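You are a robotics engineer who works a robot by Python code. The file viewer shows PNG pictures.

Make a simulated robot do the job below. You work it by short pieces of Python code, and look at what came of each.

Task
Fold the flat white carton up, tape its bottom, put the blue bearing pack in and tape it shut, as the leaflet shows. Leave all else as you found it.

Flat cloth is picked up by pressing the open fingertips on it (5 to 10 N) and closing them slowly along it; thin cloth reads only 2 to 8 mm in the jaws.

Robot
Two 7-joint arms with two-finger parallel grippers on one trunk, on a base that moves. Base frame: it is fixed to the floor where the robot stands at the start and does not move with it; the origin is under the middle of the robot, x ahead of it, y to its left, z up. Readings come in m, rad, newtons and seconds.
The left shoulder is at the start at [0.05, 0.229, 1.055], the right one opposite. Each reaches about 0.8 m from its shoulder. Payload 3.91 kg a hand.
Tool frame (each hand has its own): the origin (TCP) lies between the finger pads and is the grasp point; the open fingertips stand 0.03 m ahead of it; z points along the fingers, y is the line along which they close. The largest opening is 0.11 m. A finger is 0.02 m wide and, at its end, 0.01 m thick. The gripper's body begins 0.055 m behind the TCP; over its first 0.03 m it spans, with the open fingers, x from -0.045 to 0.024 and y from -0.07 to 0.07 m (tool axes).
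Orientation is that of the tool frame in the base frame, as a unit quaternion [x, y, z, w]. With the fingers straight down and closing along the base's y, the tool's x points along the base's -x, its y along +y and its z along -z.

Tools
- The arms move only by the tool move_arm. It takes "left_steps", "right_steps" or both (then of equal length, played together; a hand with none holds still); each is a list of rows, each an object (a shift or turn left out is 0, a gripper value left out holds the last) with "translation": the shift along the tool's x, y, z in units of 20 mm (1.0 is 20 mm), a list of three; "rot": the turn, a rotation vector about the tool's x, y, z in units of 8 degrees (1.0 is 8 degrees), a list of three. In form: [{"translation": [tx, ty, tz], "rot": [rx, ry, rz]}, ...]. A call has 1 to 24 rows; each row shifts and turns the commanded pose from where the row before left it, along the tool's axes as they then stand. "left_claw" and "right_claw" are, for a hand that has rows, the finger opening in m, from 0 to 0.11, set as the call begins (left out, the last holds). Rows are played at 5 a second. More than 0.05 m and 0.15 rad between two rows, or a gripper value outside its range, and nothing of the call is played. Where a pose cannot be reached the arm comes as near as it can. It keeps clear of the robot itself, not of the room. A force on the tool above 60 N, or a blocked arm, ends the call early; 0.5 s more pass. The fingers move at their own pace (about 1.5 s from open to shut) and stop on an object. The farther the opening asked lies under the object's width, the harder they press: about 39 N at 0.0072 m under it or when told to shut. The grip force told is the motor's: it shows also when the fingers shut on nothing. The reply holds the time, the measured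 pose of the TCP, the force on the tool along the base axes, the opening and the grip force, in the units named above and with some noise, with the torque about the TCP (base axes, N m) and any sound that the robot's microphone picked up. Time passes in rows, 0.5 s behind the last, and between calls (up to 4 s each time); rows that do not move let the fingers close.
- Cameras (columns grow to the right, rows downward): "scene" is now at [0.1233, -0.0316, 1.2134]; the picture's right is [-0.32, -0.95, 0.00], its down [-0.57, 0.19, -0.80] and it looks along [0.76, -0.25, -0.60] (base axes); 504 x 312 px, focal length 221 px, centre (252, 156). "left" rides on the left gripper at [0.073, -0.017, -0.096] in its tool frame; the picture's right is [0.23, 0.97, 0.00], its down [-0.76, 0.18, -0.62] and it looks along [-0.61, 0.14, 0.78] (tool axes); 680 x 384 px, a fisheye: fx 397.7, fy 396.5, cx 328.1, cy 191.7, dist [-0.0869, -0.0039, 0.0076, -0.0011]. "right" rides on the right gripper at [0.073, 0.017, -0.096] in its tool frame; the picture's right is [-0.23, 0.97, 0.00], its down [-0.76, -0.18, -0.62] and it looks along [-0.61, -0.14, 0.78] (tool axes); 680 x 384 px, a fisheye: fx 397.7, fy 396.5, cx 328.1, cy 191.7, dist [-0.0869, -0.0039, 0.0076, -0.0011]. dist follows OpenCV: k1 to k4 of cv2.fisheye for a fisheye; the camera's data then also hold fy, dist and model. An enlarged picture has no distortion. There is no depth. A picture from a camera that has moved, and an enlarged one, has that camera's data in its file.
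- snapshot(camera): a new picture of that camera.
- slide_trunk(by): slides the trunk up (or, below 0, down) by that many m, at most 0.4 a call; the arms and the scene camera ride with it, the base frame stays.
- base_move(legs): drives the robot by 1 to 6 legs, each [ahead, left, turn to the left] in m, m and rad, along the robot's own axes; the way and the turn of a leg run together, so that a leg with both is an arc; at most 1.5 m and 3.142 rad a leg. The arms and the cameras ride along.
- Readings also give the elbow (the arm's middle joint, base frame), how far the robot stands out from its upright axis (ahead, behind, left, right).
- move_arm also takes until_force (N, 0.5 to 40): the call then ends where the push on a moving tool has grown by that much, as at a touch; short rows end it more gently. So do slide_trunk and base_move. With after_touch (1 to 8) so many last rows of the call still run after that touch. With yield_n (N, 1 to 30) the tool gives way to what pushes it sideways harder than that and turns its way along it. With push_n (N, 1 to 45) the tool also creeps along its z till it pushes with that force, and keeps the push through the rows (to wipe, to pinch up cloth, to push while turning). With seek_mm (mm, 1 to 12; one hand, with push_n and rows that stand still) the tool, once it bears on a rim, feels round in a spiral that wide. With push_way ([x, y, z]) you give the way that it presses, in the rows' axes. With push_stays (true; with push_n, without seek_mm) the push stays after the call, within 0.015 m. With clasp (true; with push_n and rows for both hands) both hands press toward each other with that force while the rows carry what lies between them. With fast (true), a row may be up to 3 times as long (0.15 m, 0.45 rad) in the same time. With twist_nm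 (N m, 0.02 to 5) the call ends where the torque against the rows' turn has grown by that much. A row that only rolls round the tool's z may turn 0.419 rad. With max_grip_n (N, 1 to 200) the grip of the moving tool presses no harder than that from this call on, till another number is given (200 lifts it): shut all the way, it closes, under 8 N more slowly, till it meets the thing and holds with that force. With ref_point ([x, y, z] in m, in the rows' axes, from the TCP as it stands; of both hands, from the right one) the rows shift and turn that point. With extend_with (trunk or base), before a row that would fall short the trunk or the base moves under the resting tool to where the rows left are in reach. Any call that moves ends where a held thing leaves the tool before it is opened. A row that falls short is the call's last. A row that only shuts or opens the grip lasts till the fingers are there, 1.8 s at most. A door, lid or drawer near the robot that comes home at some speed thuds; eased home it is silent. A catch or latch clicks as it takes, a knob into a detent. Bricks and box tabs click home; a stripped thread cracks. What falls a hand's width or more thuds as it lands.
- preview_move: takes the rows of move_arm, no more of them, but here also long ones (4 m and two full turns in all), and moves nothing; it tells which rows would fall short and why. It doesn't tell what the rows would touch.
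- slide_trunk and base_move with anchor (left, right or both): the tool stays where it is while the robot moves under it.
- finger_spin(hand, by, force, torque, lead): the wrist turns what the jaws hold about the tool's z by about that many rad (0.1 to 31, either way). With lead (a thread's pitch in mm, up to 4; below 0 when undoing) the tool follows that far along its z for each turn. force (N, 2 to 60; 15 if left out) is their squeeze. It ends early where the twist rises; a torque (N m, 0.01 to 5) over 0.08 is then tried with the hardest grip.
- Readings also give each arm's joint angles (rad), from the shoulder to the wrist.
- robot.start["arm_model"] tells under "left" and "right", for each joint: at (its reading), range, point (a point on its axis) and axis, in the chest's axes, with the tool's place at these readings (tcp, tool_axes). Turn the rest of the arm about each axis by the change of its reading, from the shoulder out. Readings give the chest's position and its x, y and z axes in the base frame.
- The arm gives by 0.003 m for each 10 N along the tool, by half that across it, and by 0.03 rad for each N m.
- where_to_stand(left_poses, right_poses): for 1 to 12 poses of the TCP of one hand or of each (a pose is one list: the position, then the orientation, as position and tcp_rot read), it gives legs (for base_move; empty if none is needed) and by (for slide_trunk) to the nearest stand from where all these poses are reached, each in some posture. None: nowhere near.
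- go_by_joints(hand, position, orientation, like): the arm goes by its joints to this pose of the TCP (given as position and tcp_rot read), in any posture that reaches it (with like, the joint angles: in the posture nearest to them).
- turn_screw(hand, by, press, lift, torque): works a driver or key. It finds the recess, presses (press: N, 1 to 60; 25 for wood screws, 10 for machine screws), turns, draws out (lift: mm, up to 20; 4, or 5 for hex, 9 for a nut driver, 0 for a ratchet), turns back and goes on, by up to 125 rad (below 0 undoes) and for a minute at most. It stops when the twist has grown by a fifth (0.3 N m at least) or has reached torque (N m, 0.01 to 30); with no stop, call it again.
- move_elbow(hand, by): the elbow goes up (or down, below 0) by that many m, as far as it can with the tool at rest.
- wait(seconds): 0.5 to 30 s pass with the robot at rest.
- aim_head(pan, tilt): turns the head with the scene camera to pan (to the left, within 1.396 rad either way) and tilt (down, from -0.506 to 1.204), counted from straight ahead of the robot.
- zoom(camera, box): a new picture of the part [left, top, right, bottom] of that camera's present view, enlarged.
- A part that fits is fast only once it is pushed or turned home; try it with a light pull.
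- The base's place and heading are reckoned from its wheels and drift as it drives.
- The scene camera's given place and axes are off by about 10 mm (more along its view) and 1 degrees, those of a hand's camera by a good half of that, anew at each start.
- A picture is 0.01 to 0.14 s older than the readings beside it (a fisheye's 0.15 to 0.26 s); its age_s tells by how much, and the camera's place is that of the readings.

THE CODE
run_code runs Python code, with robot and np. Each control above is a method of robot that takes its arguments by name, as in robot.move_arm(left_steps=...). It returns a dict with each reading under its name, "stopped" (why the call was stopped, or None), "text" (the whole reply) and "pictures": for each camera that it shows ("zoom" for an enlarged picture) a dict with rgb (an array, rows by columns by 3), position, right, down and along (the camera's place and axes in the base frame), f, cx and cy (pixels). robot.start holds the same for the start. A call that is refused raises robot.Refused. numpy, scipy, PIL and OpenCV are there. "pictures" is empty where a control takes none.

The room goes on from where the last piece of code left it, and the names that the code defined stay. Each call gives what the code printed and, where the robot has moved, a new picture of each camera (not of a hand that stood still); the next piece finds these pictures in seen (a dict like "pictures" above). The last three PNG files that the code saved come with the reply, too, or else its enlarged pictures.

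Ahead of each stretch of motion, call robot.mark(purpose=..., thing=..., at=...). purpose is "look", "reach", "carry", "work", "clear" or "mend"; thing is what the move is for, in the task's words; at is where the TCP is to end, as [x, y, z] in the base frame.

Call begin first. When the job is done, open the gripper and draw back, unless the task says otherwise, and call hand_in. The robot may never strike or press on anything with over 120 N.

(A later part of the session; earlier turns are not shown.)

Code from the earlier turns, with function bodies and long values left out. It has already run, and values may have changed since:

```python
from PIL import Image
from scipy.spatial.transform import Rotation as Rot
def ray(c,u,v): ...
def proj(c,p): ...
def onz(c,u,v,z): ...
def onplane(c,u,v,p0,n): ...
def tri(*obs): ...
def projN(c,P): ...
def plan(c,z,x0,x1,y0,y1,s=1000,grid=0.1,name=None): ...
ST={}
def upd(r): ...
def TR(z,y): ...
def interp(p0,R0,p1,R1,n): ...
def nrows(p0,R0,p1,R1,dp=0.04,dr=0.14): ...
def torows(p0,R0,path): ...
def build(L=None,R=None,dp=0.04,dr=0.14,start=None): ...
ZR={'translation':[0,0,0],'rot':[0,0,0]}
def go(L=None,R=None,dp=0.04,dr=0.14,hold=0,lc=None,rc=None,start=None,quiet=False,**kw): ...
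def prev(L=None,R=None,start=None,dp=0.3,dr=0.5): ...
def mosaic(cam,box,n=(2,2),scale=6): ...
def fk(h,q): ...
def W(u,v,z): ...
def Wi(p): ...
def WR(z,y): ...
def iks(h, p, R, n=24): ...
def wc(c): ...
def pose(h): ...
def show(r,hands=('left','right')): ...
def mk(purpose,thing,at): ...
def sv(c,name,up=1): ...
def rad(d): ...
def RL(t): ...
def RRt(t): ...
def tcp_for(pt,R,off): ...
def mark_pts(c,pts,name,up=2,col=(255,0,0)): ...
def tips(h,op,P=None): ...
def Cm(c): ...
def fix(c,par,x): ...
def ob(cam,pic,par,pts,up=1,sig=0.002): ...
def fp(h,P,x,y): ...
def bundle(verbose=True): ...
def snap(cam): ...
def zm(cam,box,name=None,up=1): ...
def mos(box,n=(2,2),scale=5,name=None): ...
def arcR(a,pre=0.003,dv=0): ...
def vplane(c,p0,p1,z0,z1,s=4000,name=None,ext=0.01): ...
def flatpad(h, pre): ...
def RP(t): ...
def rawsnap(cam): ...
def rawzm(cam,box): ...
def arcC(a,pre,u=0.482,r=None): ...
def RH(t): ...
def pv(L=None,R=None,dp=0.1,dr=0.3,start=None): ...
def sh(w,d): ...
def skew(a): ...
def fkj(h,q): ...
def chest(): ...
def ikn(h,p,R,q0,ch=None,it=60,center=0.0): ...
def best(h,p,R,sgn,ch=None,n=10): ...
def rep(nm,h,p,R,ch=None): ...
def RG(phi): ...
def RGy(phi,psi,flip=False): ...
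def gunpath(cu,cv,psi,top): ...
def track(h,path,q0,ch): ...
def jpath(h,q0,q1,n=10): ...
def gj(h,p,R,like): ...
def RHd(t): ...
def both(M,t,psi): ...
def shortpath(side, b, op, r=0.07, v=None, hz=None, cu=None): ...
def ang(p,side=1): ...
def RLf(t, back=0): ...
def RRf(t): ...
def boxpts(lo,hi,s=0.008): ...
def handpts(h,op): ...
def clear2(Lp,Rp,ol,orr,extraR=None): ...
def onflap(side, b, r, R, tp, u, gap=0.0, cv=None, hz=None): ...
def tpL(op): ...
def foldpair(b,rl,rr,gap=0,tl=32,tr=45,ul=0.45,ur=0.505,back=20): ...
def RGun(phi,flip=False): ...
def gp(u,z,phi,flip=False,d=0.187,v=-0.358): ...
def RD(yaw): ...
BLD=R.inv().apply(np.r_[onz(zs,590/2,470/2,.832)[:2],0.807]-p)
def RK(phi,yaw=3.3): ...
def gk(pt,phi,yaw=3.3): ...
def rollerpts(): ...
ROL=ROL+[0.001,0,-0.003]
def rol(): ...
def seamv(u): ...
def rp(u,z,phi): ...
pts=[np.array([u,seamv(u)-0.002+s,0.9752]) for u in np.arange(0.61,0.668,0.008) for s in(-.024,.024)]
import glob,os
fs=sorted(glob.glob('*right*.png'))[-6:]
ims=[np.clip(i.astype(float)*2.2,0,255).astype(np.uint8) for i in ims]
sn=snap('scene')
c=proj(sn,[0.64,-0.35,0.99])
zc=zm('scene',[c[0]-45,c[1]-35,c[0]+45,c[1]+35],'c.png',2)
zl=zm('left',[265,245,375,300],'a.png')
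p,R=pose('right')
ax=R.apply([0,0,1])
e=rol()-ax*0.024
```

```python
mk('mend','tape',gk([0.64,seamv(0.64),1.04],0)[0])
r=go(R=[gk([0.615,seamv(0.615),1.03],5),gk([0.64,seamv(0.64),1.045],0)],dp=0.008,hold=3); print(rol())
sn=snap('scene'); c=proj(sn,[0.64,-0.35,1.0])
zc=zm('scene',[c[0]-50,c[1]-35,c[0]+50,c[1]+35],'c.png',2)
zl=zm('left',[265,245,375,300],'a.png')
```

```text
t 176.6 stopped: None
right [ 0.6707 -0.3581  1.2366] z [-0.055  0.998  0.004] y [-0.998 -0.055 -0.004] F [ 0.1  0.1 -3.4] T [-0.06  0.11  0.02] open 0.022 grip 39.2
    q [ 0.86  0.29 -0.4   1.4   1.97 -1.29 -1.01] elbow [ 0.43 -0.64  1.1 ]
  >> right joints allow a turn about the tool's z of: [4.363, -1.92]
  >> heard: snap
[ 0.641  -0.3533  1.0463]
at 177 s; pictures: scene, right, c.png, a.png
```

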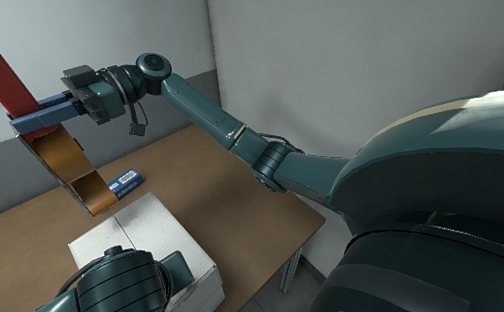

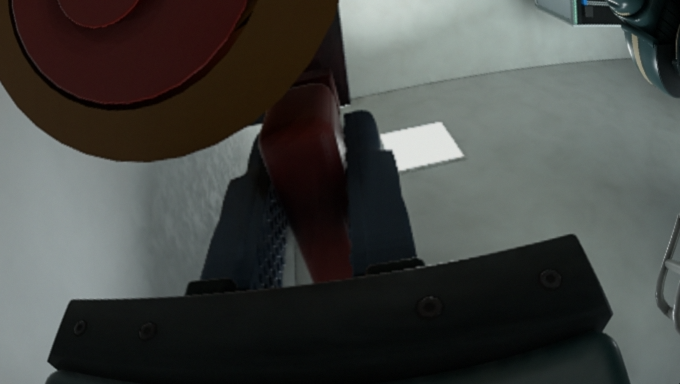

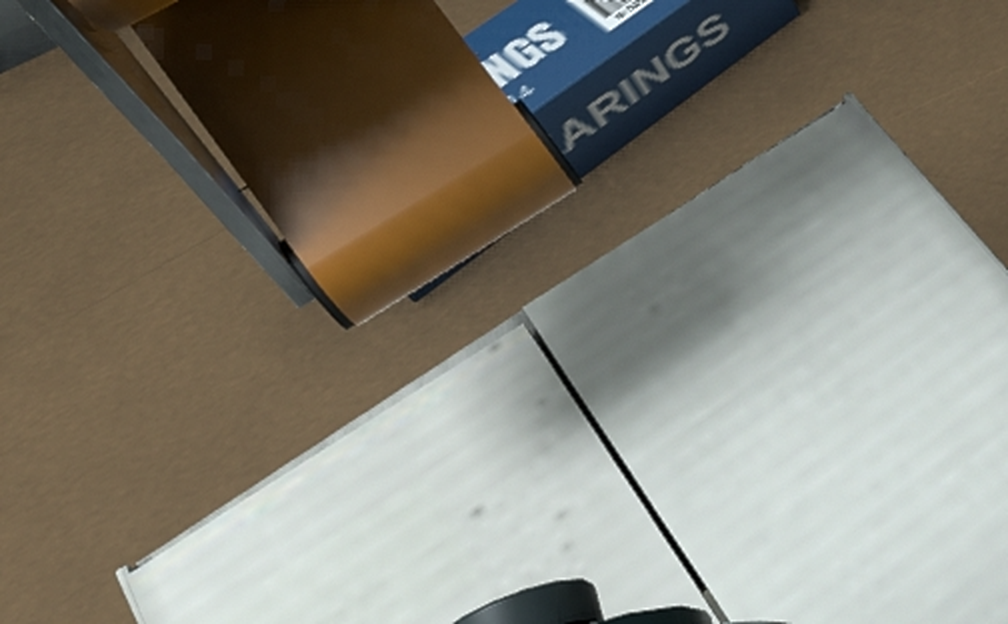

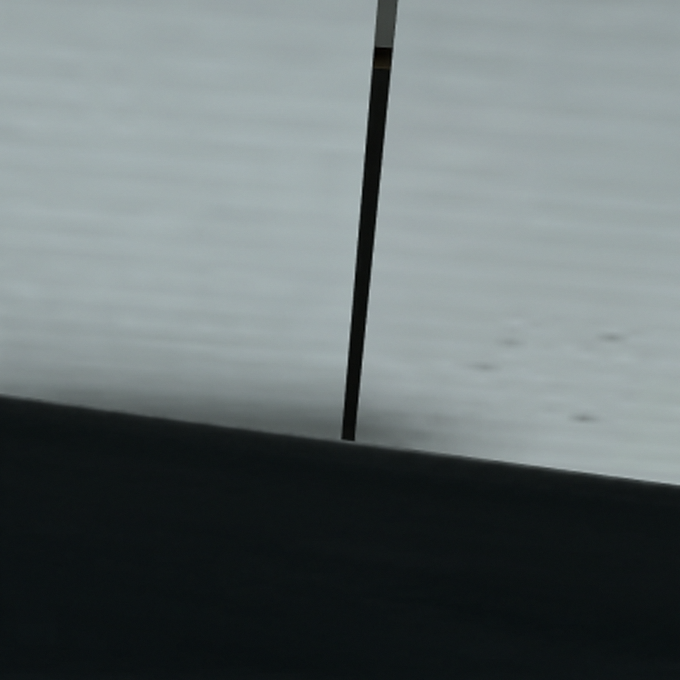

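```python
c0,Cx0=chest()
def chs(du=0,yaw=0,dz=0,dv=0): return c0+[du,dv,dz],Rot.from_euler('z',rad(yaw)).as_matrix()@Cx0
for du,yaw,dz in[(0,15,0),(0,15,-0.06),(0,22,0),(0,22,-0.06),(0.02,22,-0.06)]:
    o=[]
    for ph in(-25,-35,-45):
        er,ms,el,qs=track('right',[gk([0.66,-0.352,1.04],-5),gk([0.705,-0.35,0.96],ph/2),gk([0.70,-0.35,0.916],ph),gk([0.686,-0.35,0.97],ph),gk([0.66,-0.35,0.987],20),gk([0.58,-0.355,0.987],20)],ST['right_joint angles'],chs(du,yaw,dz))
        o.append('%d: %.3f %.2f'%(ph,er,ms.min()))
    q,e,pts=ikn('left',*pose('left'),ST['left_joint angles'],chs(du,yaw,dz),center=0.3)
    print(du,yaw,dz,o,'left',round(e,4),q.round(2),pts[3].round(2))
for ph in(10,20,30):
    for u in(0.62,0.60,0.58):
        gunpts=np.vstack([boxpts([-.1,-.011,-.01],[.03,.011,.03]),boxpts([.03,-.08,-.02],[.14,.03,.036]),boxpts([.14,0,-.02],[.2,.043,.036])])
        print(ph,u,round(clear2(pose('left'),gk([u,-0.353,0.987],ph),0.052,0.022,gunpts),3),end=' | ')
    print()
```

```text
0 15 0 ['-25: 0.000 0.35', '-35: 0.030 0.30', '-45: 0.846 0.00'] left 0.0 [ 1.43 -0.08 -1.8   2.    1.   -1.49  1.75] [ 0.43 -0.06  1.23]
0 15 -0.06 ['-25: 0.000 0.30', '-35: 0.011 0.30', '-45: 0.041 0.30'] left 0.0 [ 1.68 -0.09 -1.75  2.04  1.23 -1.43  1.79] [ 0.43 -0.06  1.24]
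0 22 0 ['-25: 0.000 0.27', '-35: 1.085 0.00', '-45: 0.039 0.10'] left 0.0 [ 1.37 -0.16 -1.77  1.92  0.97 -1.5   1.63] [ 0.4  -0.05  1.21]
0 22 -0.06 ['-25: 0.000 0.22', '-35: 0.000 0.22', '-45: 0.018 0.22'] left 0.0 [ 1.63 -0.18 -1.72  1.97  1.21 -1.43  1.68] [ 0.41 -0.05  1.23]
0.02 22 -0.06 ['-25: 0.000 0.15', '-35: 0.000 0.15', '-45: 0.000 0.15'] left 0.0 [ 1.65 -0.2  -1.72  2.02  1.22 -1.44  1.75] [ 0.43 -0.06  1.24]
10 0.62 0.093 | 10 0.6 0.076 | 10 0.58 0.059 | 
20 0.62 0.066 | 20 0.6 0.05 | 20 0.58 0.037 | 
30 0.62 0.04 | 30 0.6 0.033 | 30 0.58 0.021 |
at 177 s; pictures: none, as the robot has not moved
```

```python
mk('mend','tape',gk([0.686,seamv(0.686),0.916],-28)[0])
r=upd(robot.base_move(legs=[[0,0,float(rad(20))]],anchor='both')); show(r); print(chest())
r=upd(robot.aim_head(pan=-0.2,tilt=0.85))
sn=snap('scene'); c=proj(sn,[0.65,-0.35,0.975]); zc=zm('scene',[c[0]-60,c[1]-35,c[0]+60,c[1]+40],'c.png',2)
print(pv(R=[gk([0.70,-0.35,1.01],-12),gk([0.705,-0.349,0.95],-24),gk([0.698,-0.349,0.916],-28)]))
```

```text
t 179.9 stopped: None
left [ 0.4359 -0.3592  1.0043] z [ 0.341 -0.048 -0.939] y [ 0.133  0.991 -0.002] F [ 1.  -1.1 16.6] T [ 0.09 -0.07 -0.03] open 0.0517 grip 0.3
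    q [ 1.05 -0.11 -1.58  1.94  0.74 -1.76  1.44] elbow [ 0.38 -0.06  1.12]
right [ 0.6697 -0.3591  1.2361] z [-0.054  0.999 -0.001] y [-0.999 -0.054  0.001] F [ 0.1 -0.5 -4.2] T [-0.03  0.08 -0.02] open 0.022 grip 39.3
    q [ 0.49  0.69 -0.04  1.76  2.07 -1.19 -0.9 ] elbow [ 0.46 -0.67  1.08]
(array([ 0.1393, -0.3294,  1.2766]), array([[ 0.939 , -0.3438, -0.0003],
       [ 0.3438,  0.939 , -0.0001],
       [ 0.0004, -0.0001,  1.    ]]))
every row is in reach [n=4]
at 181 s; pictures: scene, right, c.png
```

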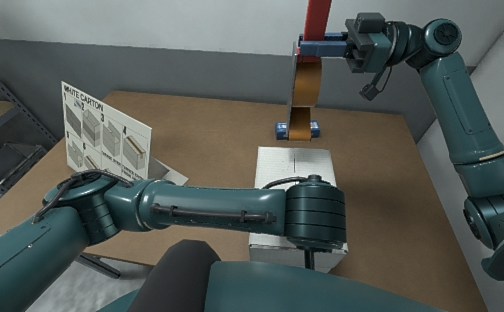

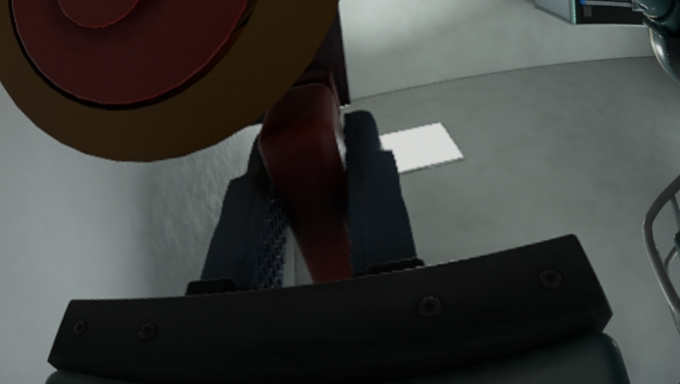

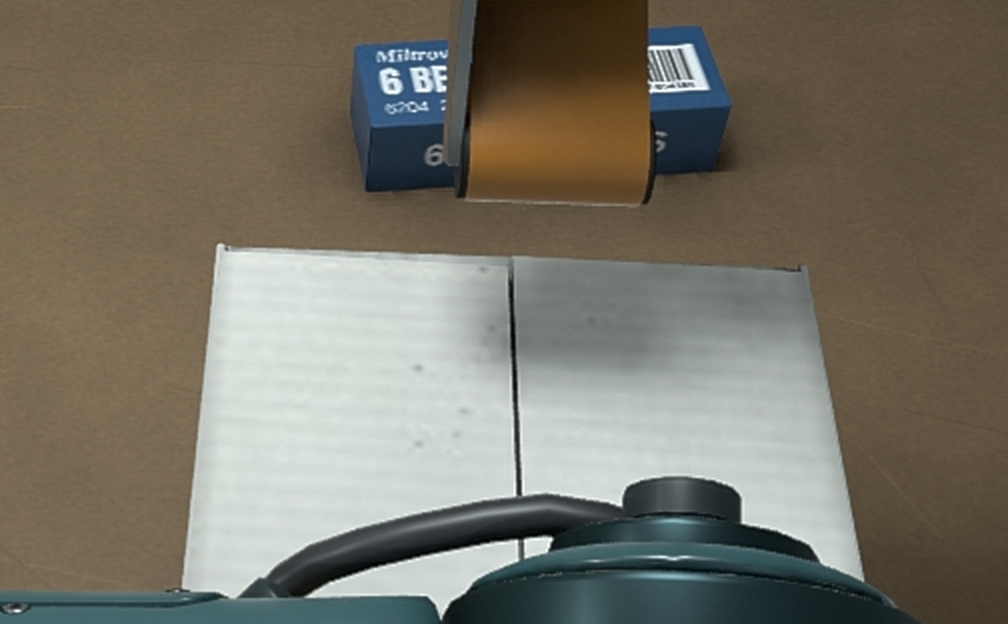

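```python
mark_pts(zc,rollerpts(),'a.png')
for n,(a,b) in dict(FL=(216,244),FR=(806,266),seam=(511,258),seam2=(520,490)).items(): print(n,onz(zc,a/2,b/2,.974))
```

```text
FL [ 0.6603 -0.2587  0.974 ]
FR [ 0.6732 -0.4441  0.974 ]
seam [ 0.6655 -0.3521  0.974 ]
seam2 [ 0.5748 -0.3551  0.974 ]
at 181 s; pictures: a.png
```

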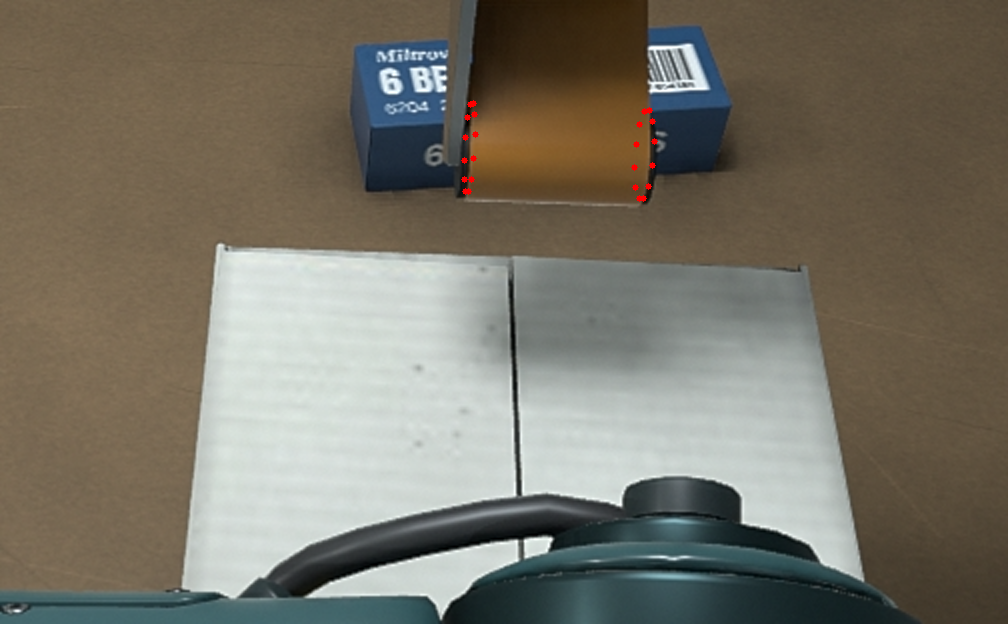

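```python
sv0=onz(zc,511/2,258/2,.974)
def seamv(u): return sv0[1]+np.tan(rad(2.4))*(u-sv0[0])
r=go(R=[gk([0.70,-0.351,1.01],-12,4),gk([0.705,-0.350,0.95],-24,4),gk([0.696,seamv(0.696),0.916],-28,4)],dp=0.025,hold=2); print(rol())
r=go(R=[gk([0.675,seamv(0.675),0.916],-28,4)],dp=0.002,until_force=3); print(rol())
p,R=pose('right'); wayW=Rot.from_euler('z',rad(4)).apply([-1,0,0]); way=R.inv().apply(wayW).tolist()
r=upd(robot.move_arm(right_steps=[ZR]*8,push_n=6.5,push_way=way)); show(r); print(rol())
p,R=pose('right')
r=go(R=[(p+[0,0,0.015],R)],dp=0.003,push_n=6.5,push_way=way); print(rol())
```

```text
t 184.1 stopped: None
right [ 0.812  -0.3493  1.0691] z [-0.073  0.997 -0.003] y [-0.881 -0.063  0.469] F [ 0.2  0.2 -4.3] T [-0.03 -0.09  0.01] open 0.022 grip 39.1
    q [ 0.91  0.43 -0.24  0.55  2.02 -1.54 -1.19] elbow [ 0.53 -0.56  1.12]
  >> right joints allow a turn about the tool's z of: [4.189, -1.745]
[ 0.6959 -0.3524  0.9153]
t 186.5 stopped: stopped in row 9 (right hand): the force on the tool changed by as much as was asked; the commanded pose now lies on the row's line, as far along as the tool got
right [ 0.7999 -0.3502  1.0707] z [-0.069  0.998 -0.002] y [-0.886 -0.061  0.459] F [ 1.   0.3 -4.2] T [-0.04 -0.26  0.02] open 0.022 grip 39.1
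    q [ 0.82  0.45 -0.22  0.71  2.04 -1.49 -1.13] elbow [ 0.52 -0.57  1.1 ]
  >> right joints allow a turn about the tool's z of: [4.189, -1.92]
  >> stopped in row 9 (right hand): the force on the tool changed by as much as was asked; the commanded pose now lies on the row's line, as far along as the tool got
[ 0.6856 -0.3526  0.9156]
t 188.2 stopped: None
left [ 0.4359 -0.3591  1.0043] z [ 0.34  -0.046 -0.939] y [ 0.132  0.991 -0.   ] F [-0.1 -0.2 17.4] T [ 0.05  0.   -0.02] open 0.0517 grip 0.3
    q [ 1.05 -0.11 -1.58  1.94  0.74 -1.76  1.44] elbow [ 0.38 -0.06  1.12]
right [ 0.7987 -0.3489  1.0701] z [-0.064  0.998 -0.003] y [-0.892 -0.056  0.449] F [ 4.3  0.4 -3.8] T [ 0.04 -0.73 -0.09] open 0.022 grip 38.8
    q [ 0.8   0.46 -0.22  0.74  2.04 -1.48 -1.13] elbow [ 0.51 -0.58  1.1 ]
  >> right joints allow a turn about the tool's z of: [4.189, -1.92]
[ 0.6862 -0.3508  0.9137]
t 189.7 stopped: None
right [ 0.798  -0.3515  1.0847] z [-0.065  0.998 -0.004] y [-0.892 -0.056  0.448] F [ 5.1  0.  -5. ] T [ 0.02 -0.82 -0.08] open 0.022 grip 39.2
    q [ 0.8   0.47 -0.21  0.8   2.04 -1.47 -1.08] elbow [ 0.51 -0.58  1.1 ]
  >> right joints allow a turn about the tool's z of: [4.189, -1.92]
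  >> heard: rip
[ 0.6857 -0.3536  0.9281]
at 190 s; pictures: scene, right
```

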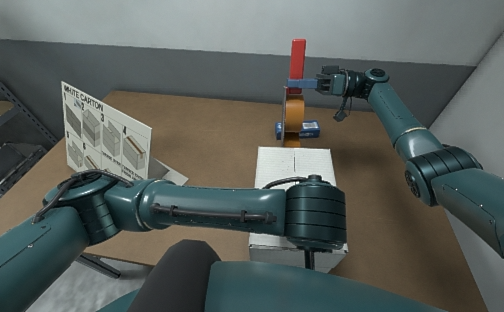

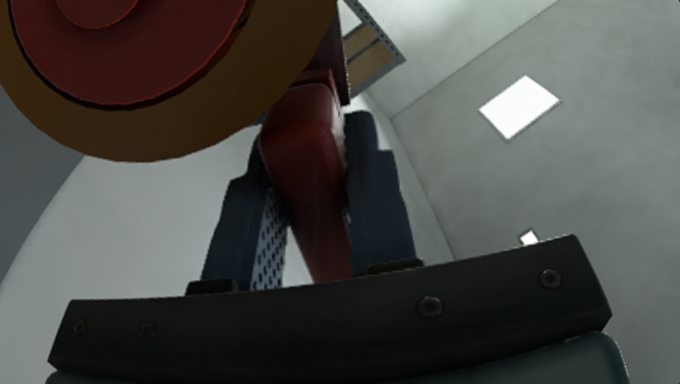

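```python
p,R=pose('right')
r=go(R=[(p+[0,0,0.018],R)],dp=0.003,push_n=6.5,push_way=way); print(rol())
p,R=pose('right')
r=go(R=[(p+[0,0,0.018],R)],dp=0.003,push_n=6.5,push_way=way); print(rol()); show(r,('left',))
sn=snap('scene'); c=proj(sn,[0.67,-0.35,0.975]); zc=zm('scene',[c[0]-40,c[1]-30,c[0]+40,c[1]+20],'c.png',2)
```

```text
t 191.3 stopped: None
right [ 0.7966 -0.3505  1.1038] z [-0.062  0.998 -0.004] y [-0.894 -0.054  0.445] F [ 6.7  0.1 -3.9] T [ 0.06 -0.9  -0.06] open 0.022 grip 38.5
    q [ 0.79  0.48 -0.2   0.87  2.04 -1.45 -1.03] elbow [ 0.51 -0.59  1.1 ]
  >> right joints allow a turn about the tool's z of: [4.189, -1.92]
  >> heard: rip
[ 0.6847 -0.3523  0.9469]
t 192.9 stopped: None
right [ 0.7971 -0.3502  1.1201] z [-0.061  0.998 -0.003] y [-0.893 -0.053  0.446] F [ 5.5 -0.1 -4.5] T [ 0.   -0.93 -0.09] open 0.022 grip 38.7
    q [ 0.8   0.49 -0.19  0.91  2.04 -1.44 -0.98] elbow [ 0.51 -0.59  1.1 ]
  >> right joints allow a turn about the tool's z of: [4.189, -2.094]
  >> heard: rip
[ 0.6851 -0.3517  0.9633]
t 192.9 stopped: None
left [ 0.4345 -0.36    1.0048] z [ 0.338 -0.045 -0.94 ] y [ 0.132  0.991 -0.   ] F [-2.1 -0.2 17.9] T [0.09 0.04 0.  ] open 0.0517 grip 0.1
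    q [ 1.05 -0.11 -1.58  1.94  0.75 -1.76  1.44] elbow [ 0.37 -0.05  1.12]
  >> right joints allow a turn about the tool's z of: [4.189, -2.094]
  >> heard: rip
at 193 s; pictures: scene, right, c.png
```

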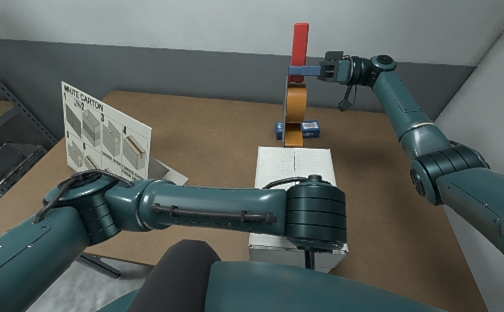

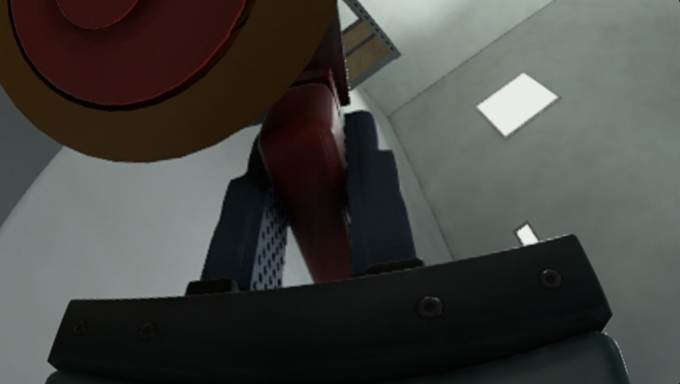

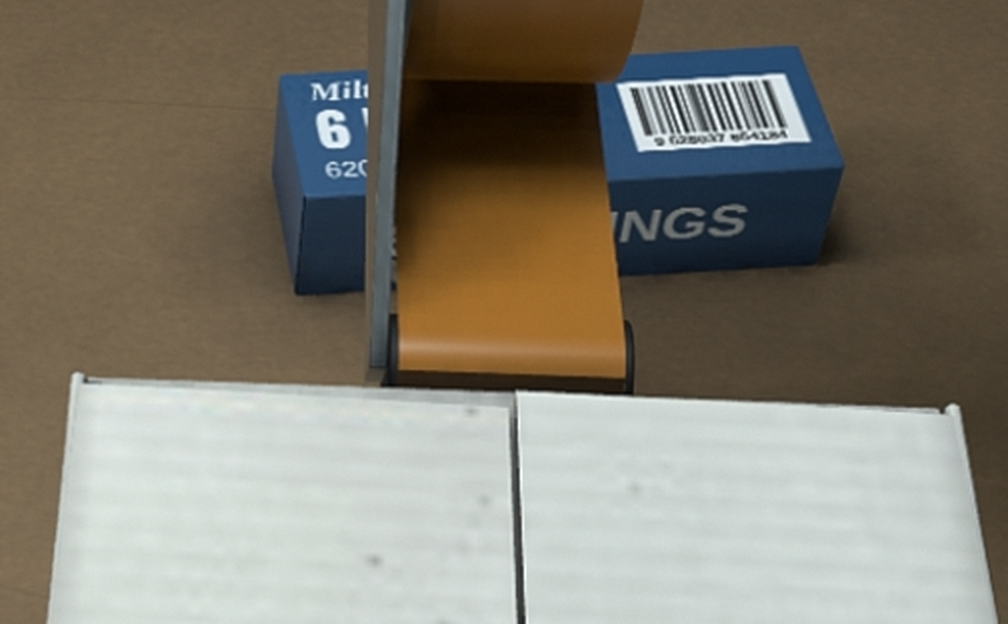

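```python
def gkF(pt,phi,F,yaw=3.3):
    # commanded pose that leaves the roller at pt under the force F (on the roller)
    R=RK(phi,yaw); l=R.apply([ROL[0],ROL[1],0]); l/=np.linalg.norm(l); F=np.array(F,float)
    d=0.0003*F+0.0011*(F-l*(F@l))
    return gk(np.array(pt)-d,phi,yaw)
p,R=pose('right'); cmd=(p-[0.0017,0,0],RK(-28,4)); print(cmd[0]+cmd[1].apply(ROL),gkF(rol(),-28,[5.5,0,0],4)[0]-cmd[0])
Rw=[]
for th,ph,f in[(0,-27,6),(18,-22,6),(36,-14,6.5),(54,-5,7),(72,4,8),(90,11,9)]:
    t=rad(th); u=0.669+0.0163*np.cos(t); Rw.append(gkF([u,seamv(u),0.9705+0.0163*np.sin(t)],ph,[f*np.cos(t),0,f*np.sin(t)],3.5))
Rw+=[gkF([0.66,seamv(0.66),0.9868],16,[0,0,9],3),gkF([0.65,seamv(0.65),0.9868],20,[0,0,9],2.7)]
mk('work','tape',Rw[-1][0])
r=go(R=Rw,start={'right':cmd},dp=0.02,dr=0.07,hold=2); print(rol()); show(r,('left',))
sn=snap('scene'); c=proj(sn,[0.66,-0.35,0.975]); zc=zm('scene',[c[0]-40,c[1]-30,c[0]+40,c[1]+20],'c.png',2)
```

```text
[ 0.6793 -0.3525  0.9663] [ 0.0003  0.0009 -0.0001]
t 196.8 stopped: None
right [ 0.6091 -0.3603  1.1754] z [-0.047  0.999  0.005] y [-0.938 -0.043 -0.343] F [ 0.4 -0.2  3.5] T [ 0.07 -0.16 -0.02] open 0.022 grip 39.2
    q [ 0.18  0.57  0.12  1.98  1.97 -1.2  -1.3 ] elbow [ 0.39 -0.66  1.03]
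  >> right joints allow a turn about the tool's z of: [4.887, -1.745]
  >> heard: rip, rip
[ 0.6456 -0.3519  0.9864]
t 196.8 stopped: None
left [ 0.4353 -0.3602  1.0046] z [ 0.341 -0.048 -0.939] y [ 0.133  0.991 -0.002] F [ 0.9 -0.1 18.9] T [ 0.07 -0.07  0.  ] open 0.0517 grip 0.6
    q [ 1.05 -0.11 -1.58  1.94  0.74 -1.76  1.44] elbow [ 0.38 -0.06  1.12]
  >> right joints allow a turn about the tool's z of: [4.887, -1.745]
  >> heard: rip, rip
at 197 s; pictures: scene, right, c.png
```

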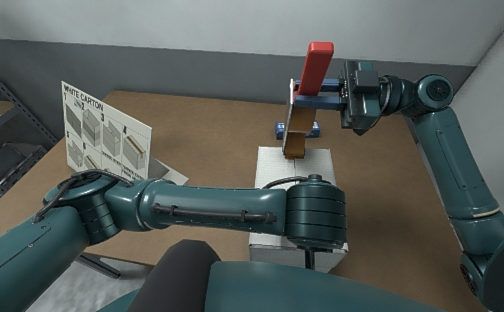

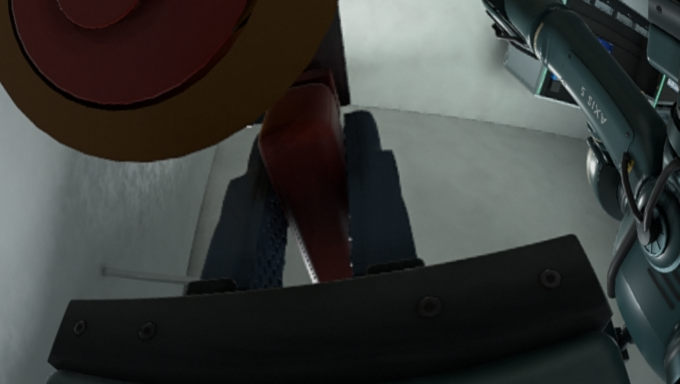

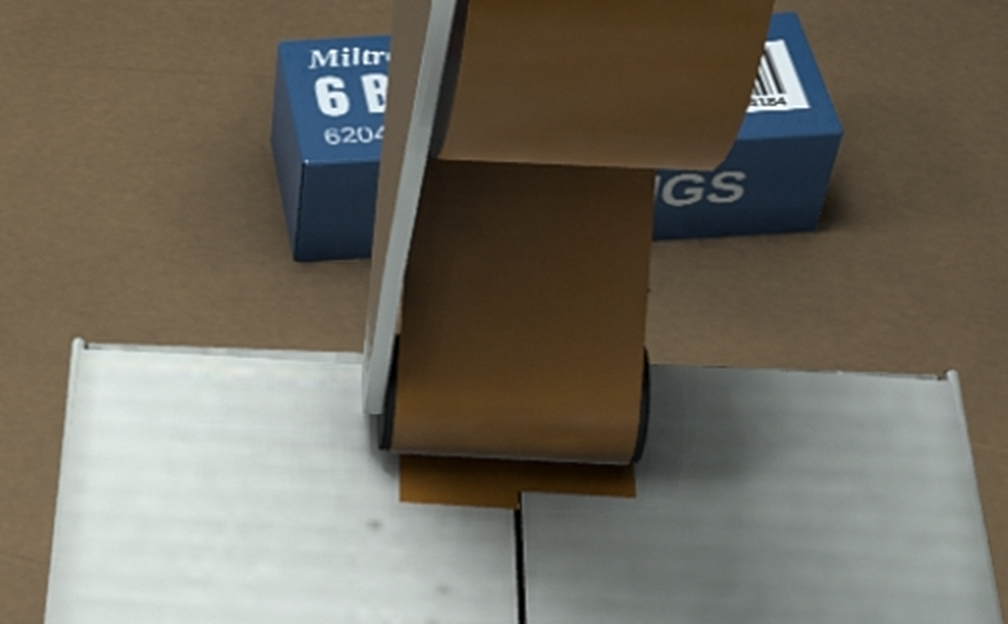

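```python
cmd=Rw[-1]
Rw=[gkF([u,seamv(u),0.9864],ph,[0,0,f],2.4) for u,ph,f in[(0.64,19,11),(0.62,17,13),(0.60,15,14),(0.585,14,14)]]
mk('work','tape',Rw[-1][0])
r=go(R=Rw,start={'right':cmd},dp=0.007,hold=2); print(rol()); show(r,('left',))
cmdG=Rw[-1]
sn=snap('scene'); c=proj(sn,[0.63,-0.35,0.975]); zc=zm('scene',[c[0]-45,c[1]-30,c[0]+45,c[1]+25],'c.png',2); sv(snap('left'),'a.png')
```

```text
t 198.9 stopped: None
right [ 0.5653 -0.362   1.1794] z [-0.036  0.999  0.005] y [-0.967 -0.033 -0.254] F [ 2.1 -0.3  5.8] T [ 0.02 -0.29 -0.02] open 0.022 grip 39.0
    q [ 0.03  0.58  0.18  2.15  1.96 -1.13 -1.16] elbow [ 0.35 -0.68  1.02]
  >> right joints allow a turn about the tool's z of: [4.887, -1.92]
  >> heard: rip
[ 0.5841 -0.3545  0.9877]
t 198.9 stopped: None
left [ 0.4353 -0.3602  1.0045] z [ 0.341 -0.048 -0.939] y [ 0.133  0.991 -0.002] F [ 0.2  0.5 17.6] T [ 0.1  -0.07 -0.06] open 0.0517 grip 0.3
    q [ 1.05 -0.11 -1.58  1.94  0.74 -1.76  1.44] elbow [ 0.38 -0.06  1.12]
  >> right joints allow a turn about the tool's z of: [4.887, -1.92]
  >> heard: rip
at 199 s; pictures: scene, right, c.png, a.png
```

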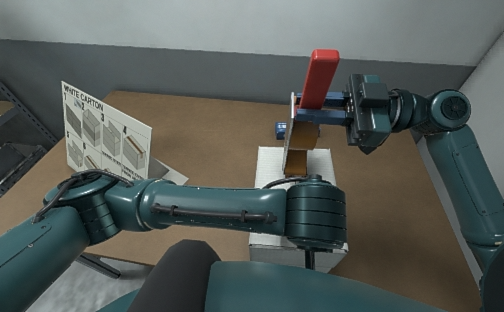

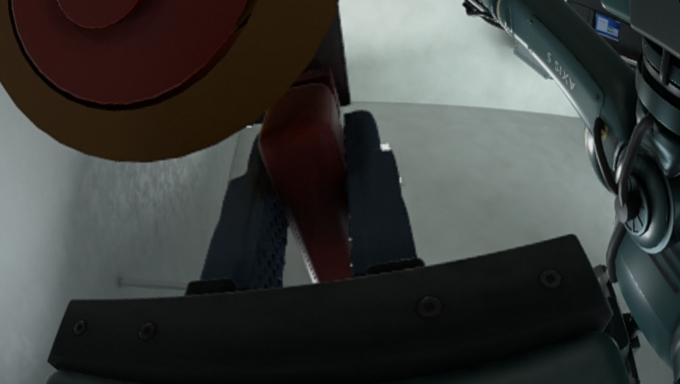

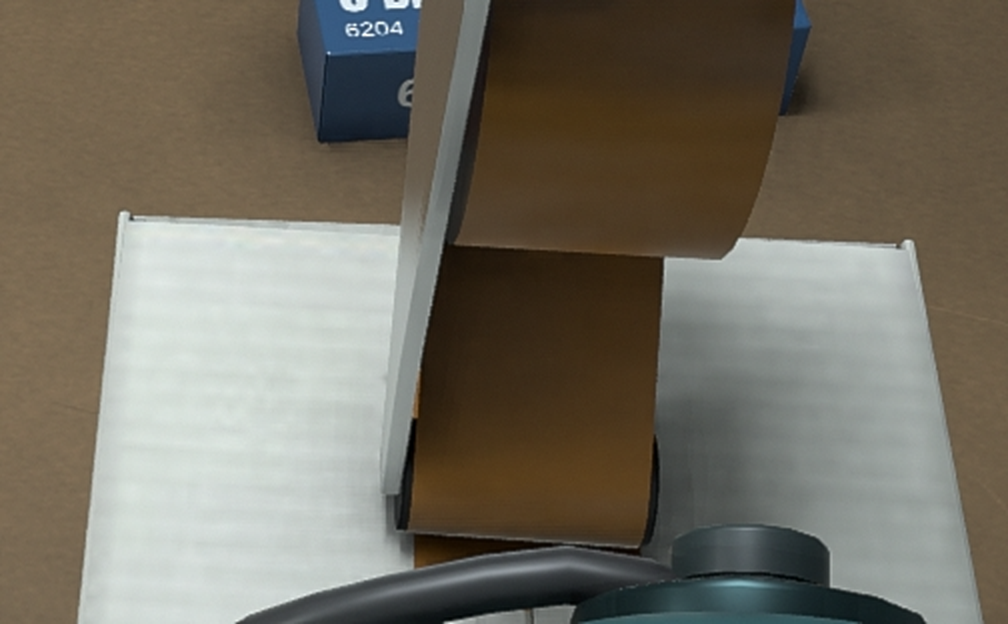

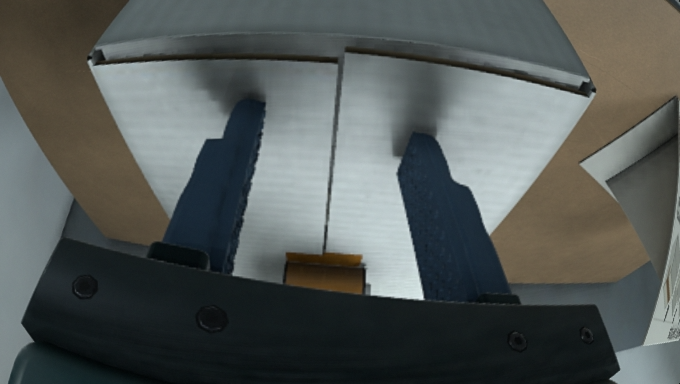

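```python
TIPL=[0,0.0085,0.028]
RLh=RLf(40,10); pL,RLc=pose('left')
hold_pt=np.array([0.565,seamv(0.565)+0.074,0.975])
Lw=[(pL+[-0.003,0,0.015],RLc),([0.44,-0.27,1.04],RLf(20,15)),(tcp_for(hold_pt+[-0.03,0.02,0.03],RLh,TIPL),RLh),(tcp_for(hold_pt+[0,0,0.006],RLh,TIPL),RLh)]
print([round(clear2((np.array(a),b),pose('right'),0.02,0.022,gunpts),3) for a,b in Lw]); print(pv(L=Lw))
mk('reach','white carton',Lw[-1][0])
r=go(L=Lw[:1],dp=0.008,quiet=True); show(r)
r=go(L=Lw[1:],lc=0.0,dp=0.03,max_grip_n=15)
sv(snap('left'),'a.png')
sn=snap('scene'); c=proj(sn,[0.55,-0.35,0.975]); zc=zm('scene',[c[0]-75,c[1]-55,c[0]+75,c[1]+75],'c.png',2)
```

```text
[np.float64(0.046), np.float64(0.08), np.float64(0.045), np.float64(0.021)]
every row is in reach [n=6]
t 199.8 stopped: None
left [ 0.433  -0.3572  1.0116] z [ 0.33  -0.042 -0.943] y [0.128 0.992 0.001] F [-0.3  0.5  0.2] T [0.   0.01 0.  ] open 0.0517 grip 0.0
    q [ 1.06 -0.12 -1.56  1.95  0.77 -1.79  1.44] elbow [ 0.38 -0.06  1.13]
right [ 0.5658 -0.3619  1.1794] z [-0.038  0.999  0.008] y [-0.968 -0.035 -0.25 ] F [1.3 0.3 6.1] T [ 0.07 -0.19  0.03] open 0.022 grip 38.8
    q [ 0.03  0.58  0.18  2.15  1.96 -1.13 -1.15] elbow [ 0.35 -0.68  1.02]
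  >> left joints allow a turn about the tool's z of: [4.887, -1.92]
t 202.2 stopped: None
left [ 0.5602 -0.2722  1.0071] z [ 0.129 -0.644 -0.754] y [ 0.114  0.765 -0.634] F [-0.   0.6  0.5] T [-0.01  0.   -0.01] open 0.0033 grip 0.0
    q [ 0.91  0.26 -1.13  1.62  1.34 -1.19  0.68] elbow [0.32 0.05 1.1 ]
  >> left joints allow a turn about the tool's z of: [3.665, -2.618]
at 202 s; pictures: scene, left, a.png, c.png
```

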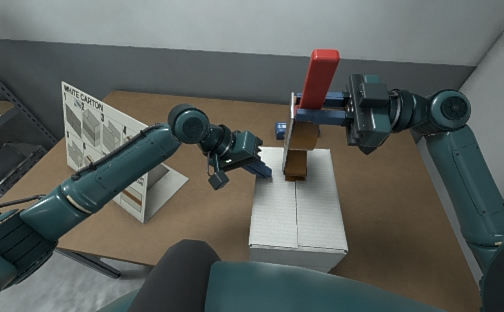

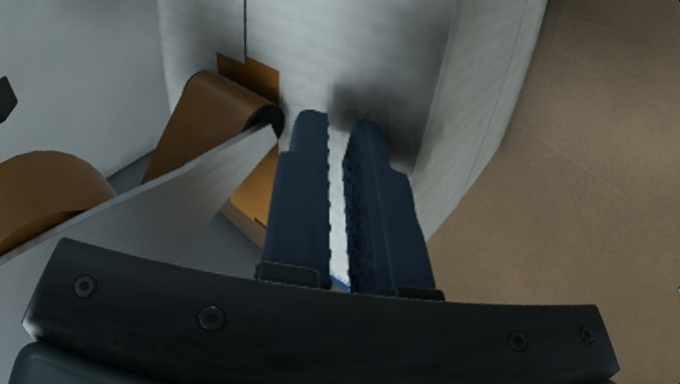

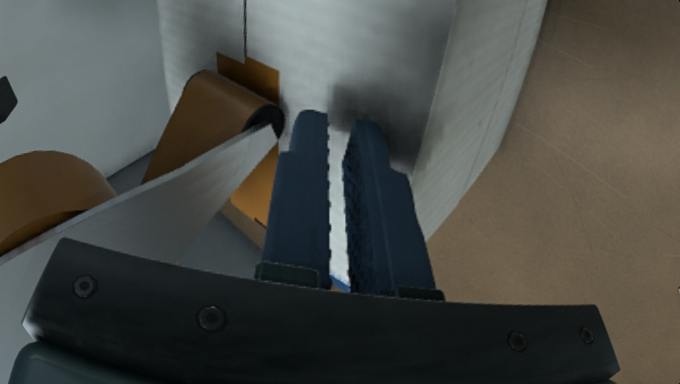

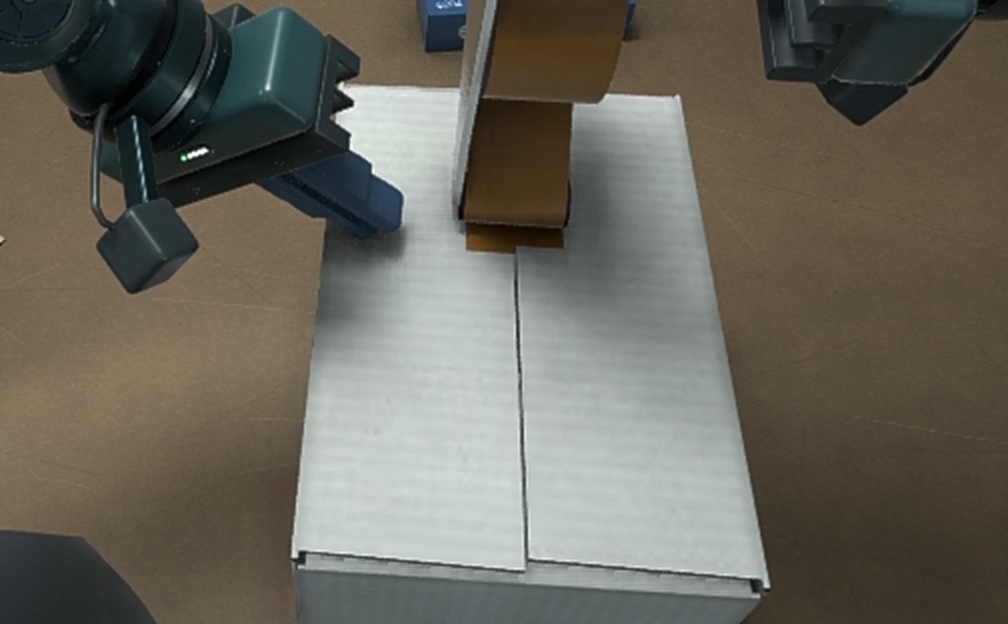

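```python
for n,(a,b) in dict(seam1=(516,252),seam2=(526,565),NL=(293,556),NR=(769,585),hinge=(526,583)).items(): print(n,onz(zc,a/2,b/2,.974))
mk('work','white carton',Lw[-1][0]-[0,0,0.006])
p,R=pose('left')
r=go(L=[(p+[0,0,-0.014],R)],dp=0.002,until_force=3,quiet=True)
p,R=pose('left'); way=R.inv().apply([0,0,-1]).tolist()
r=upd(robot.move_arm(left_steps=[ZR]*5,push_n=16,push_way=way,push_stays=True)); show(r,('left',))
def drive_to(u,v,yaw,anchor=None):
    c,Cx=chest(); y0=np.arctan2(Cx[1,0],Cx[0,0]); dy=rad(yaw)-y0
    d=Rot.from_euler('z',-(y0+dy/2)).apply([u-c[0],v-c[1],0])/np.sinc(dy/2/np.pi)
    r=upd(robot.base_move(legs=[[float(d[0]),float(d[1]),float(dy)]],**({'anchor':anchor} if anchor else {})))
    c,Cx=chest(); print('chest',c,np.degrees(np.arctan2(Cx[1,0],Cx[0,0])).round(1)); return r
mk('work','tape',pose('right')[0])
r=drive_to(-0.045,-0.329,0,'both'); show(r); print(rol())
r=upd(robot.aim_head(pan=-0.05,tilt=0.75))
sn=snap('scene'); c=proj(sn,[0.5,-0.35,0.95]); zc=zm('scene',[c[0]-65,c[1]-50,c[0]+65,c[1]+60],'c.png',2)
```

```text
seam1 [ 0.5586 -0.3559  0.974 ]
seam2 [ 0.4103 -0.3599  0.974 ]
NL [ 0.4022 -0.2689  0.974 ]
NR [ 0.4145 -0.4527  0.974 ]
hinge [ 0.4035 -0.3598  0.974 ]
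t 204.8 stopped: None
left [ 0.5616 -0.272   1.0012] z [ 0.135 -0.65  -0.747] y [ 0.112  0.76  -0.641] F [-3.4  0.4 14.9] T [-0.19  0.17 -0.03] open 0.0001 grip 0.0
    q [ 0.9   0.26 -1.13  1.61  1.33 -1.18  0.67] elbow [0.31 0.05 1.09]
  >> left joints allow a turn about the tool's z of: [3.665, -2.618]
chest [-0.0449 -0.3287  1.2756] 0.0
t 209.2 stopped: None
left [ 0.5615 -0.272   1.0013] z [ 0.129 -0.651 -0.748] y [ 0.118  0.759 -0.64 ] F [-2.7  0.  14.7] T [-0.17  0.15 -0.02] open 0.0001 grip 0.1
    q [ 1.02  0.32 -0.92  1.03  1.48 -1.19  0.35] elbow [ 0.27 -0.01  1.13]
right [ 0.5666 -0.3622  1.1783] z [-0.039  0.999  0.007] y [-0.968 -0.036 -0.247] F [-0.2 -0.7 -4.4] T [-0.03  0.18  0.01] open 0.022 grip 39.3
    q [ 1.02  0.12 -0.33  0.81  1.9  -1.46 -1.6 ] elbow [ 0.28 -0.59  1.13]
[ 0.584  -0.3544  0.9865]
at 210 s; pictures: scene, left, c.png
```

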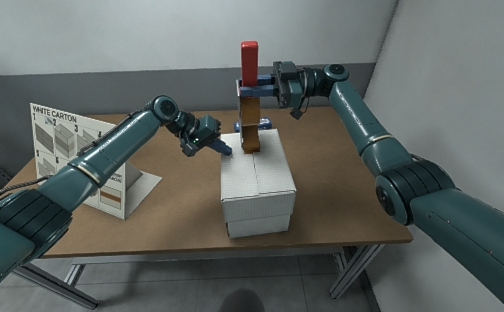

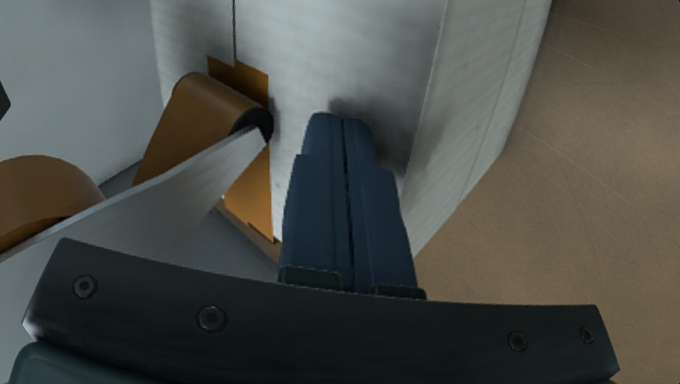

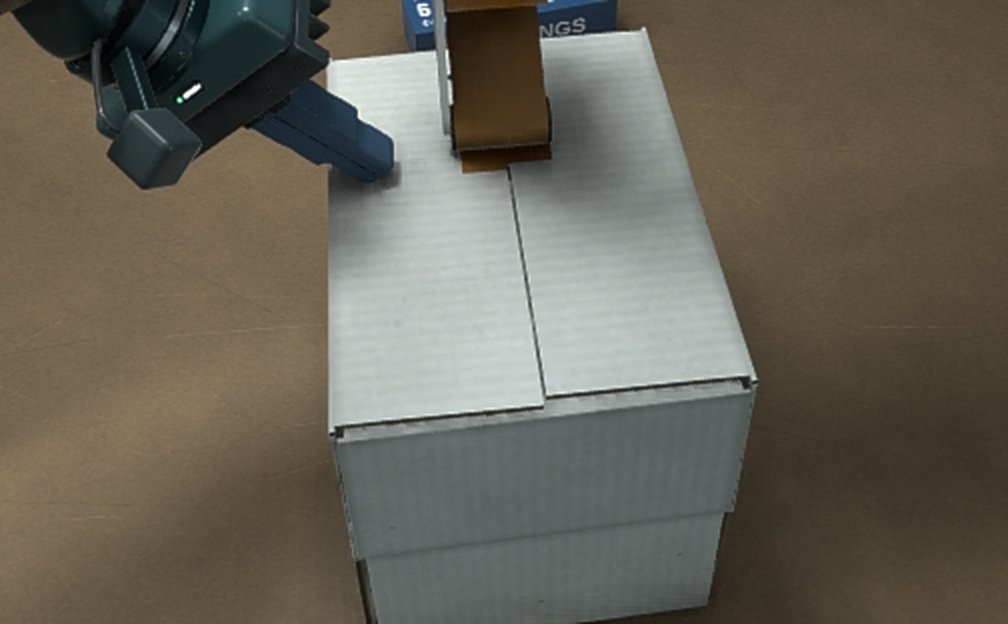

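```python
for n,(a,b,z) in dict(seam1=(509,168,.974),seam2=(545,402,.974),NL=(330,434,.973),NR=(757,381,.973),hinge=(547,421,.969),FL=(328,61,.974),FR=(646,29,.974),lowL=(357,559,.873),lowR=(733,511,.873)).items(): print(n,onz(zc,a/2,b/2,z))
s1=onz(zc,509/2,168/2,.974); s2=onz(zc,545/2,402/2,.974)
def seamv(u): return s1[1]+(s2[1]-s1[1])/(s2[0]-s1[0])*(u-s1[0])
p,R=pose('right')
r=go(R=[(p+[0,0,-0.008],R)],dp=0.001,until_force=5); z0=rol()[2]; print(rol())
p,R=pose('right'); way=R.inv().apply([0,0,-1]).tolist()
r=upd(robot.move_arm(right_steps=[ZR]*4,push_n=7,push_way=way)); show(r,('right',)); print(rol())
```

```text
seam1 [ 0.5581 -0.3568  0.974 ]
seam2 [ 0.409  -0.3617  0.974 ]
NL [ 0.4002 -0.2702  0.973 ]
NR [ 0.4139 -0.4545  0.973 ]
hinge [ 0.4028 -0.362   0.969 ]
FL [ 0.6561 -0.2607  0.974 ]
FR [ 0.6714 -0.445   0.974 ]
lowL [ 0.3999 -0.2724  0.873 ]
lowR [ 0.4122 -0.4551  0.873 ]
t 211.7 stopped: stopped in row 5 (right hand): the force on the tool changed by as much as was asked; the commanded pose now lies on the row's line, as far along as the tool got
right [ 0.5662 -0.3625  1.1777] z [-0.038  0.999  0.008] y [-0.968 -0.035 -0.25 ] F [ 0.1  0.3 -2. ] T [-0.03  0.13 -0.02] open 0.022 grip 38.3
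    q [ 1.02  0.12 -0.32  0.82  1.9  -1.46 -1.61] elbow [ 0.28 -0.59  1.13]
  >> right joints allow a turn about the tool's z of: [4.712, -1.396]
  >> stopped in row 5 (right hand): the force on the tool changed by as much as was asked; the commanded pose now lies on the row's line, as far along as the tool got
[ 0.5841 -0.3546  0.986 ]
t 212.7 stopped: None
right [ 0.5653 -0.3624  1.1788] z [-0.04   0.999  0.009] y [-0.967 -0.036 -0.254] F [-0.9 -0.8  4.1] T [-0.06  0.1  -0.01] open 0.022 grip 38.7
    q [ 1.02  0.12 -0.32  0.81  1.9  -1.46 -1.61] elbow [ 0.28 -0.59  1.13]
  >> right joints allow a turn about the tool's z of: [4.712, -1.396]
[ 0.584  -0.3541  0.9872]
at 213 s; pictures: scene
```

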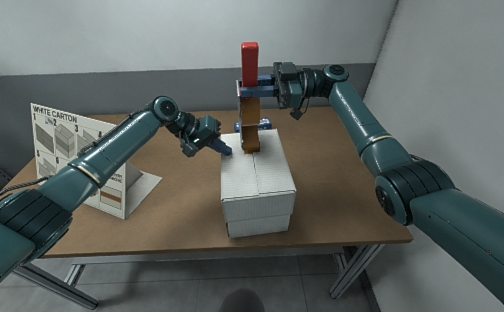

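```python
z0=rol()[2]
Rw=[gk([u,seamv(u)-0.0,z0],ph,2.2) for u,ph in[(0.55,16),(0.51,19),(0.47,23),(0.445,27),(0.425,31)]]
way=RK(22,2.2).inv().apply([0,0,-1]).tolist()
mk('work','tape',Rw[-1][0])
r=go(R=Rw,dp=0.013,push_n=8,push_way=way); print(rol()); show(r,('left',))
sn=snap('scene'); c=proj(sn,[0.5,-0.35,0.95]); zc=zm('scene',[c[0]-65,c[1]-50,c[0]+65,c[1]+60],'c.png',2)
```

```text
t 216.8 stopped: None
right [ 0.3525 -0.37    1.1645] z [-0.034  0.999  0.003] y [-0.852 -0.028 -0.524] F [0.6 0.4 1.8] T [-0.03 -0.44 -0.01] open 0.022 grip 39.0
    q [ 0.34  0.32 -0.23  1.96  1.82 -1.27 -1.47] elbow [ 0.12 -0.65  1.  ]
  >> right joints allow a turn about the tool's z of: [5.061, -1.571]
  >> heard: rip, rip, rip
[ 0.426  -0.3611  0.9866]
t 216.8 stopped: None
left [ 0.5615 -0.2718  1.0011] z [ 0.135 -0.65  -0.748] y [ 0.119  0.76  -0.639] F [-2.9 -0.5 16.3] T [-0.14  0.12 -0.02] open 0.0001 grip 0.0
    q [ 1.02  0.32 -0.92  1.03  1.48 -1.19  0.34] elbow [ 0.27 -0.02  1.13]
  >> right joints allow a turn about the tool's z of: [5.061, -1.571]
  >> heard: rip, rip, rip
at 217 s; pictures: scene, right, c.png
```

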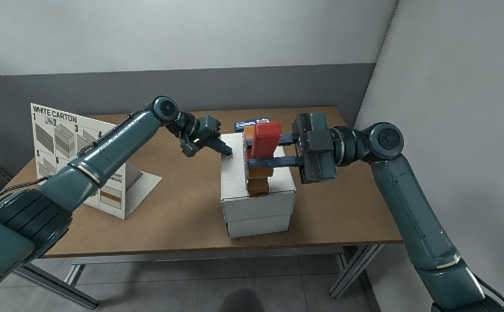

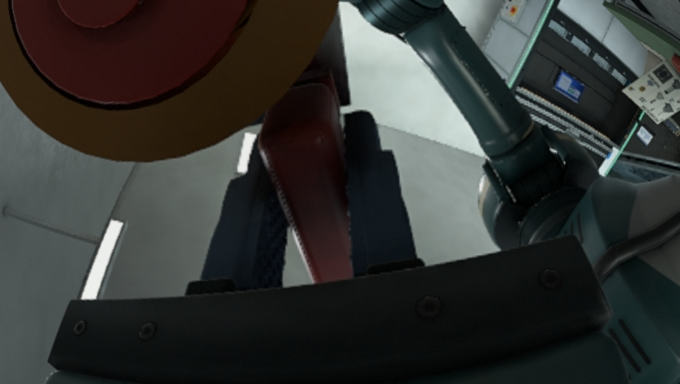

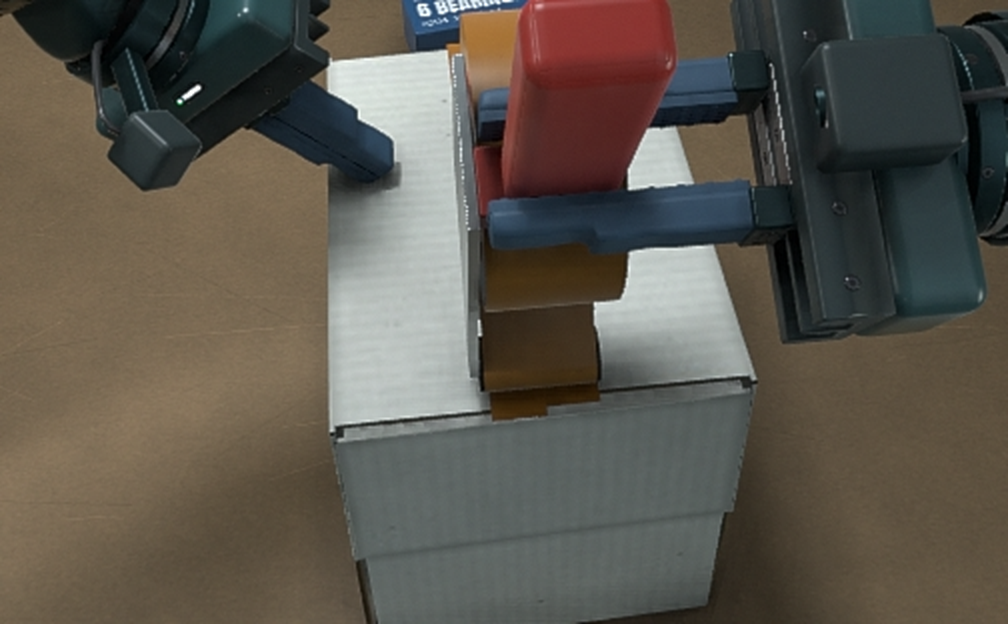

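```python
import inspect
print(rol(), pose('right'), pose('left'))
print(ROL, BLD)
```

```text
[ 0.426  -0.3611  0.9866] (array([ 0.3525, -0.37  ,  1.1645]), Rotation.from_matrix(array([[ 0.5231, -0.8516, -0.0344],
                            [ 0.0207, -0.0276,  0.9994],
                            [-0.852 , -0.5235,  0.0032]]))) (array([ 0.5615, -0.2718,  1.0011]), Rotation.from_matrix(array([[-0.9837,  0.1186,  0.135 ],
                            [ 0.0025,  0.7603, -0.6496],
                            [-0.1797, -0.6387, -0.7482]])))
[0.1902 0.0303 0.0058] [0.1772 0.0035 0.0088]
at 217 s; pictures: none, as the robot has not moved
```

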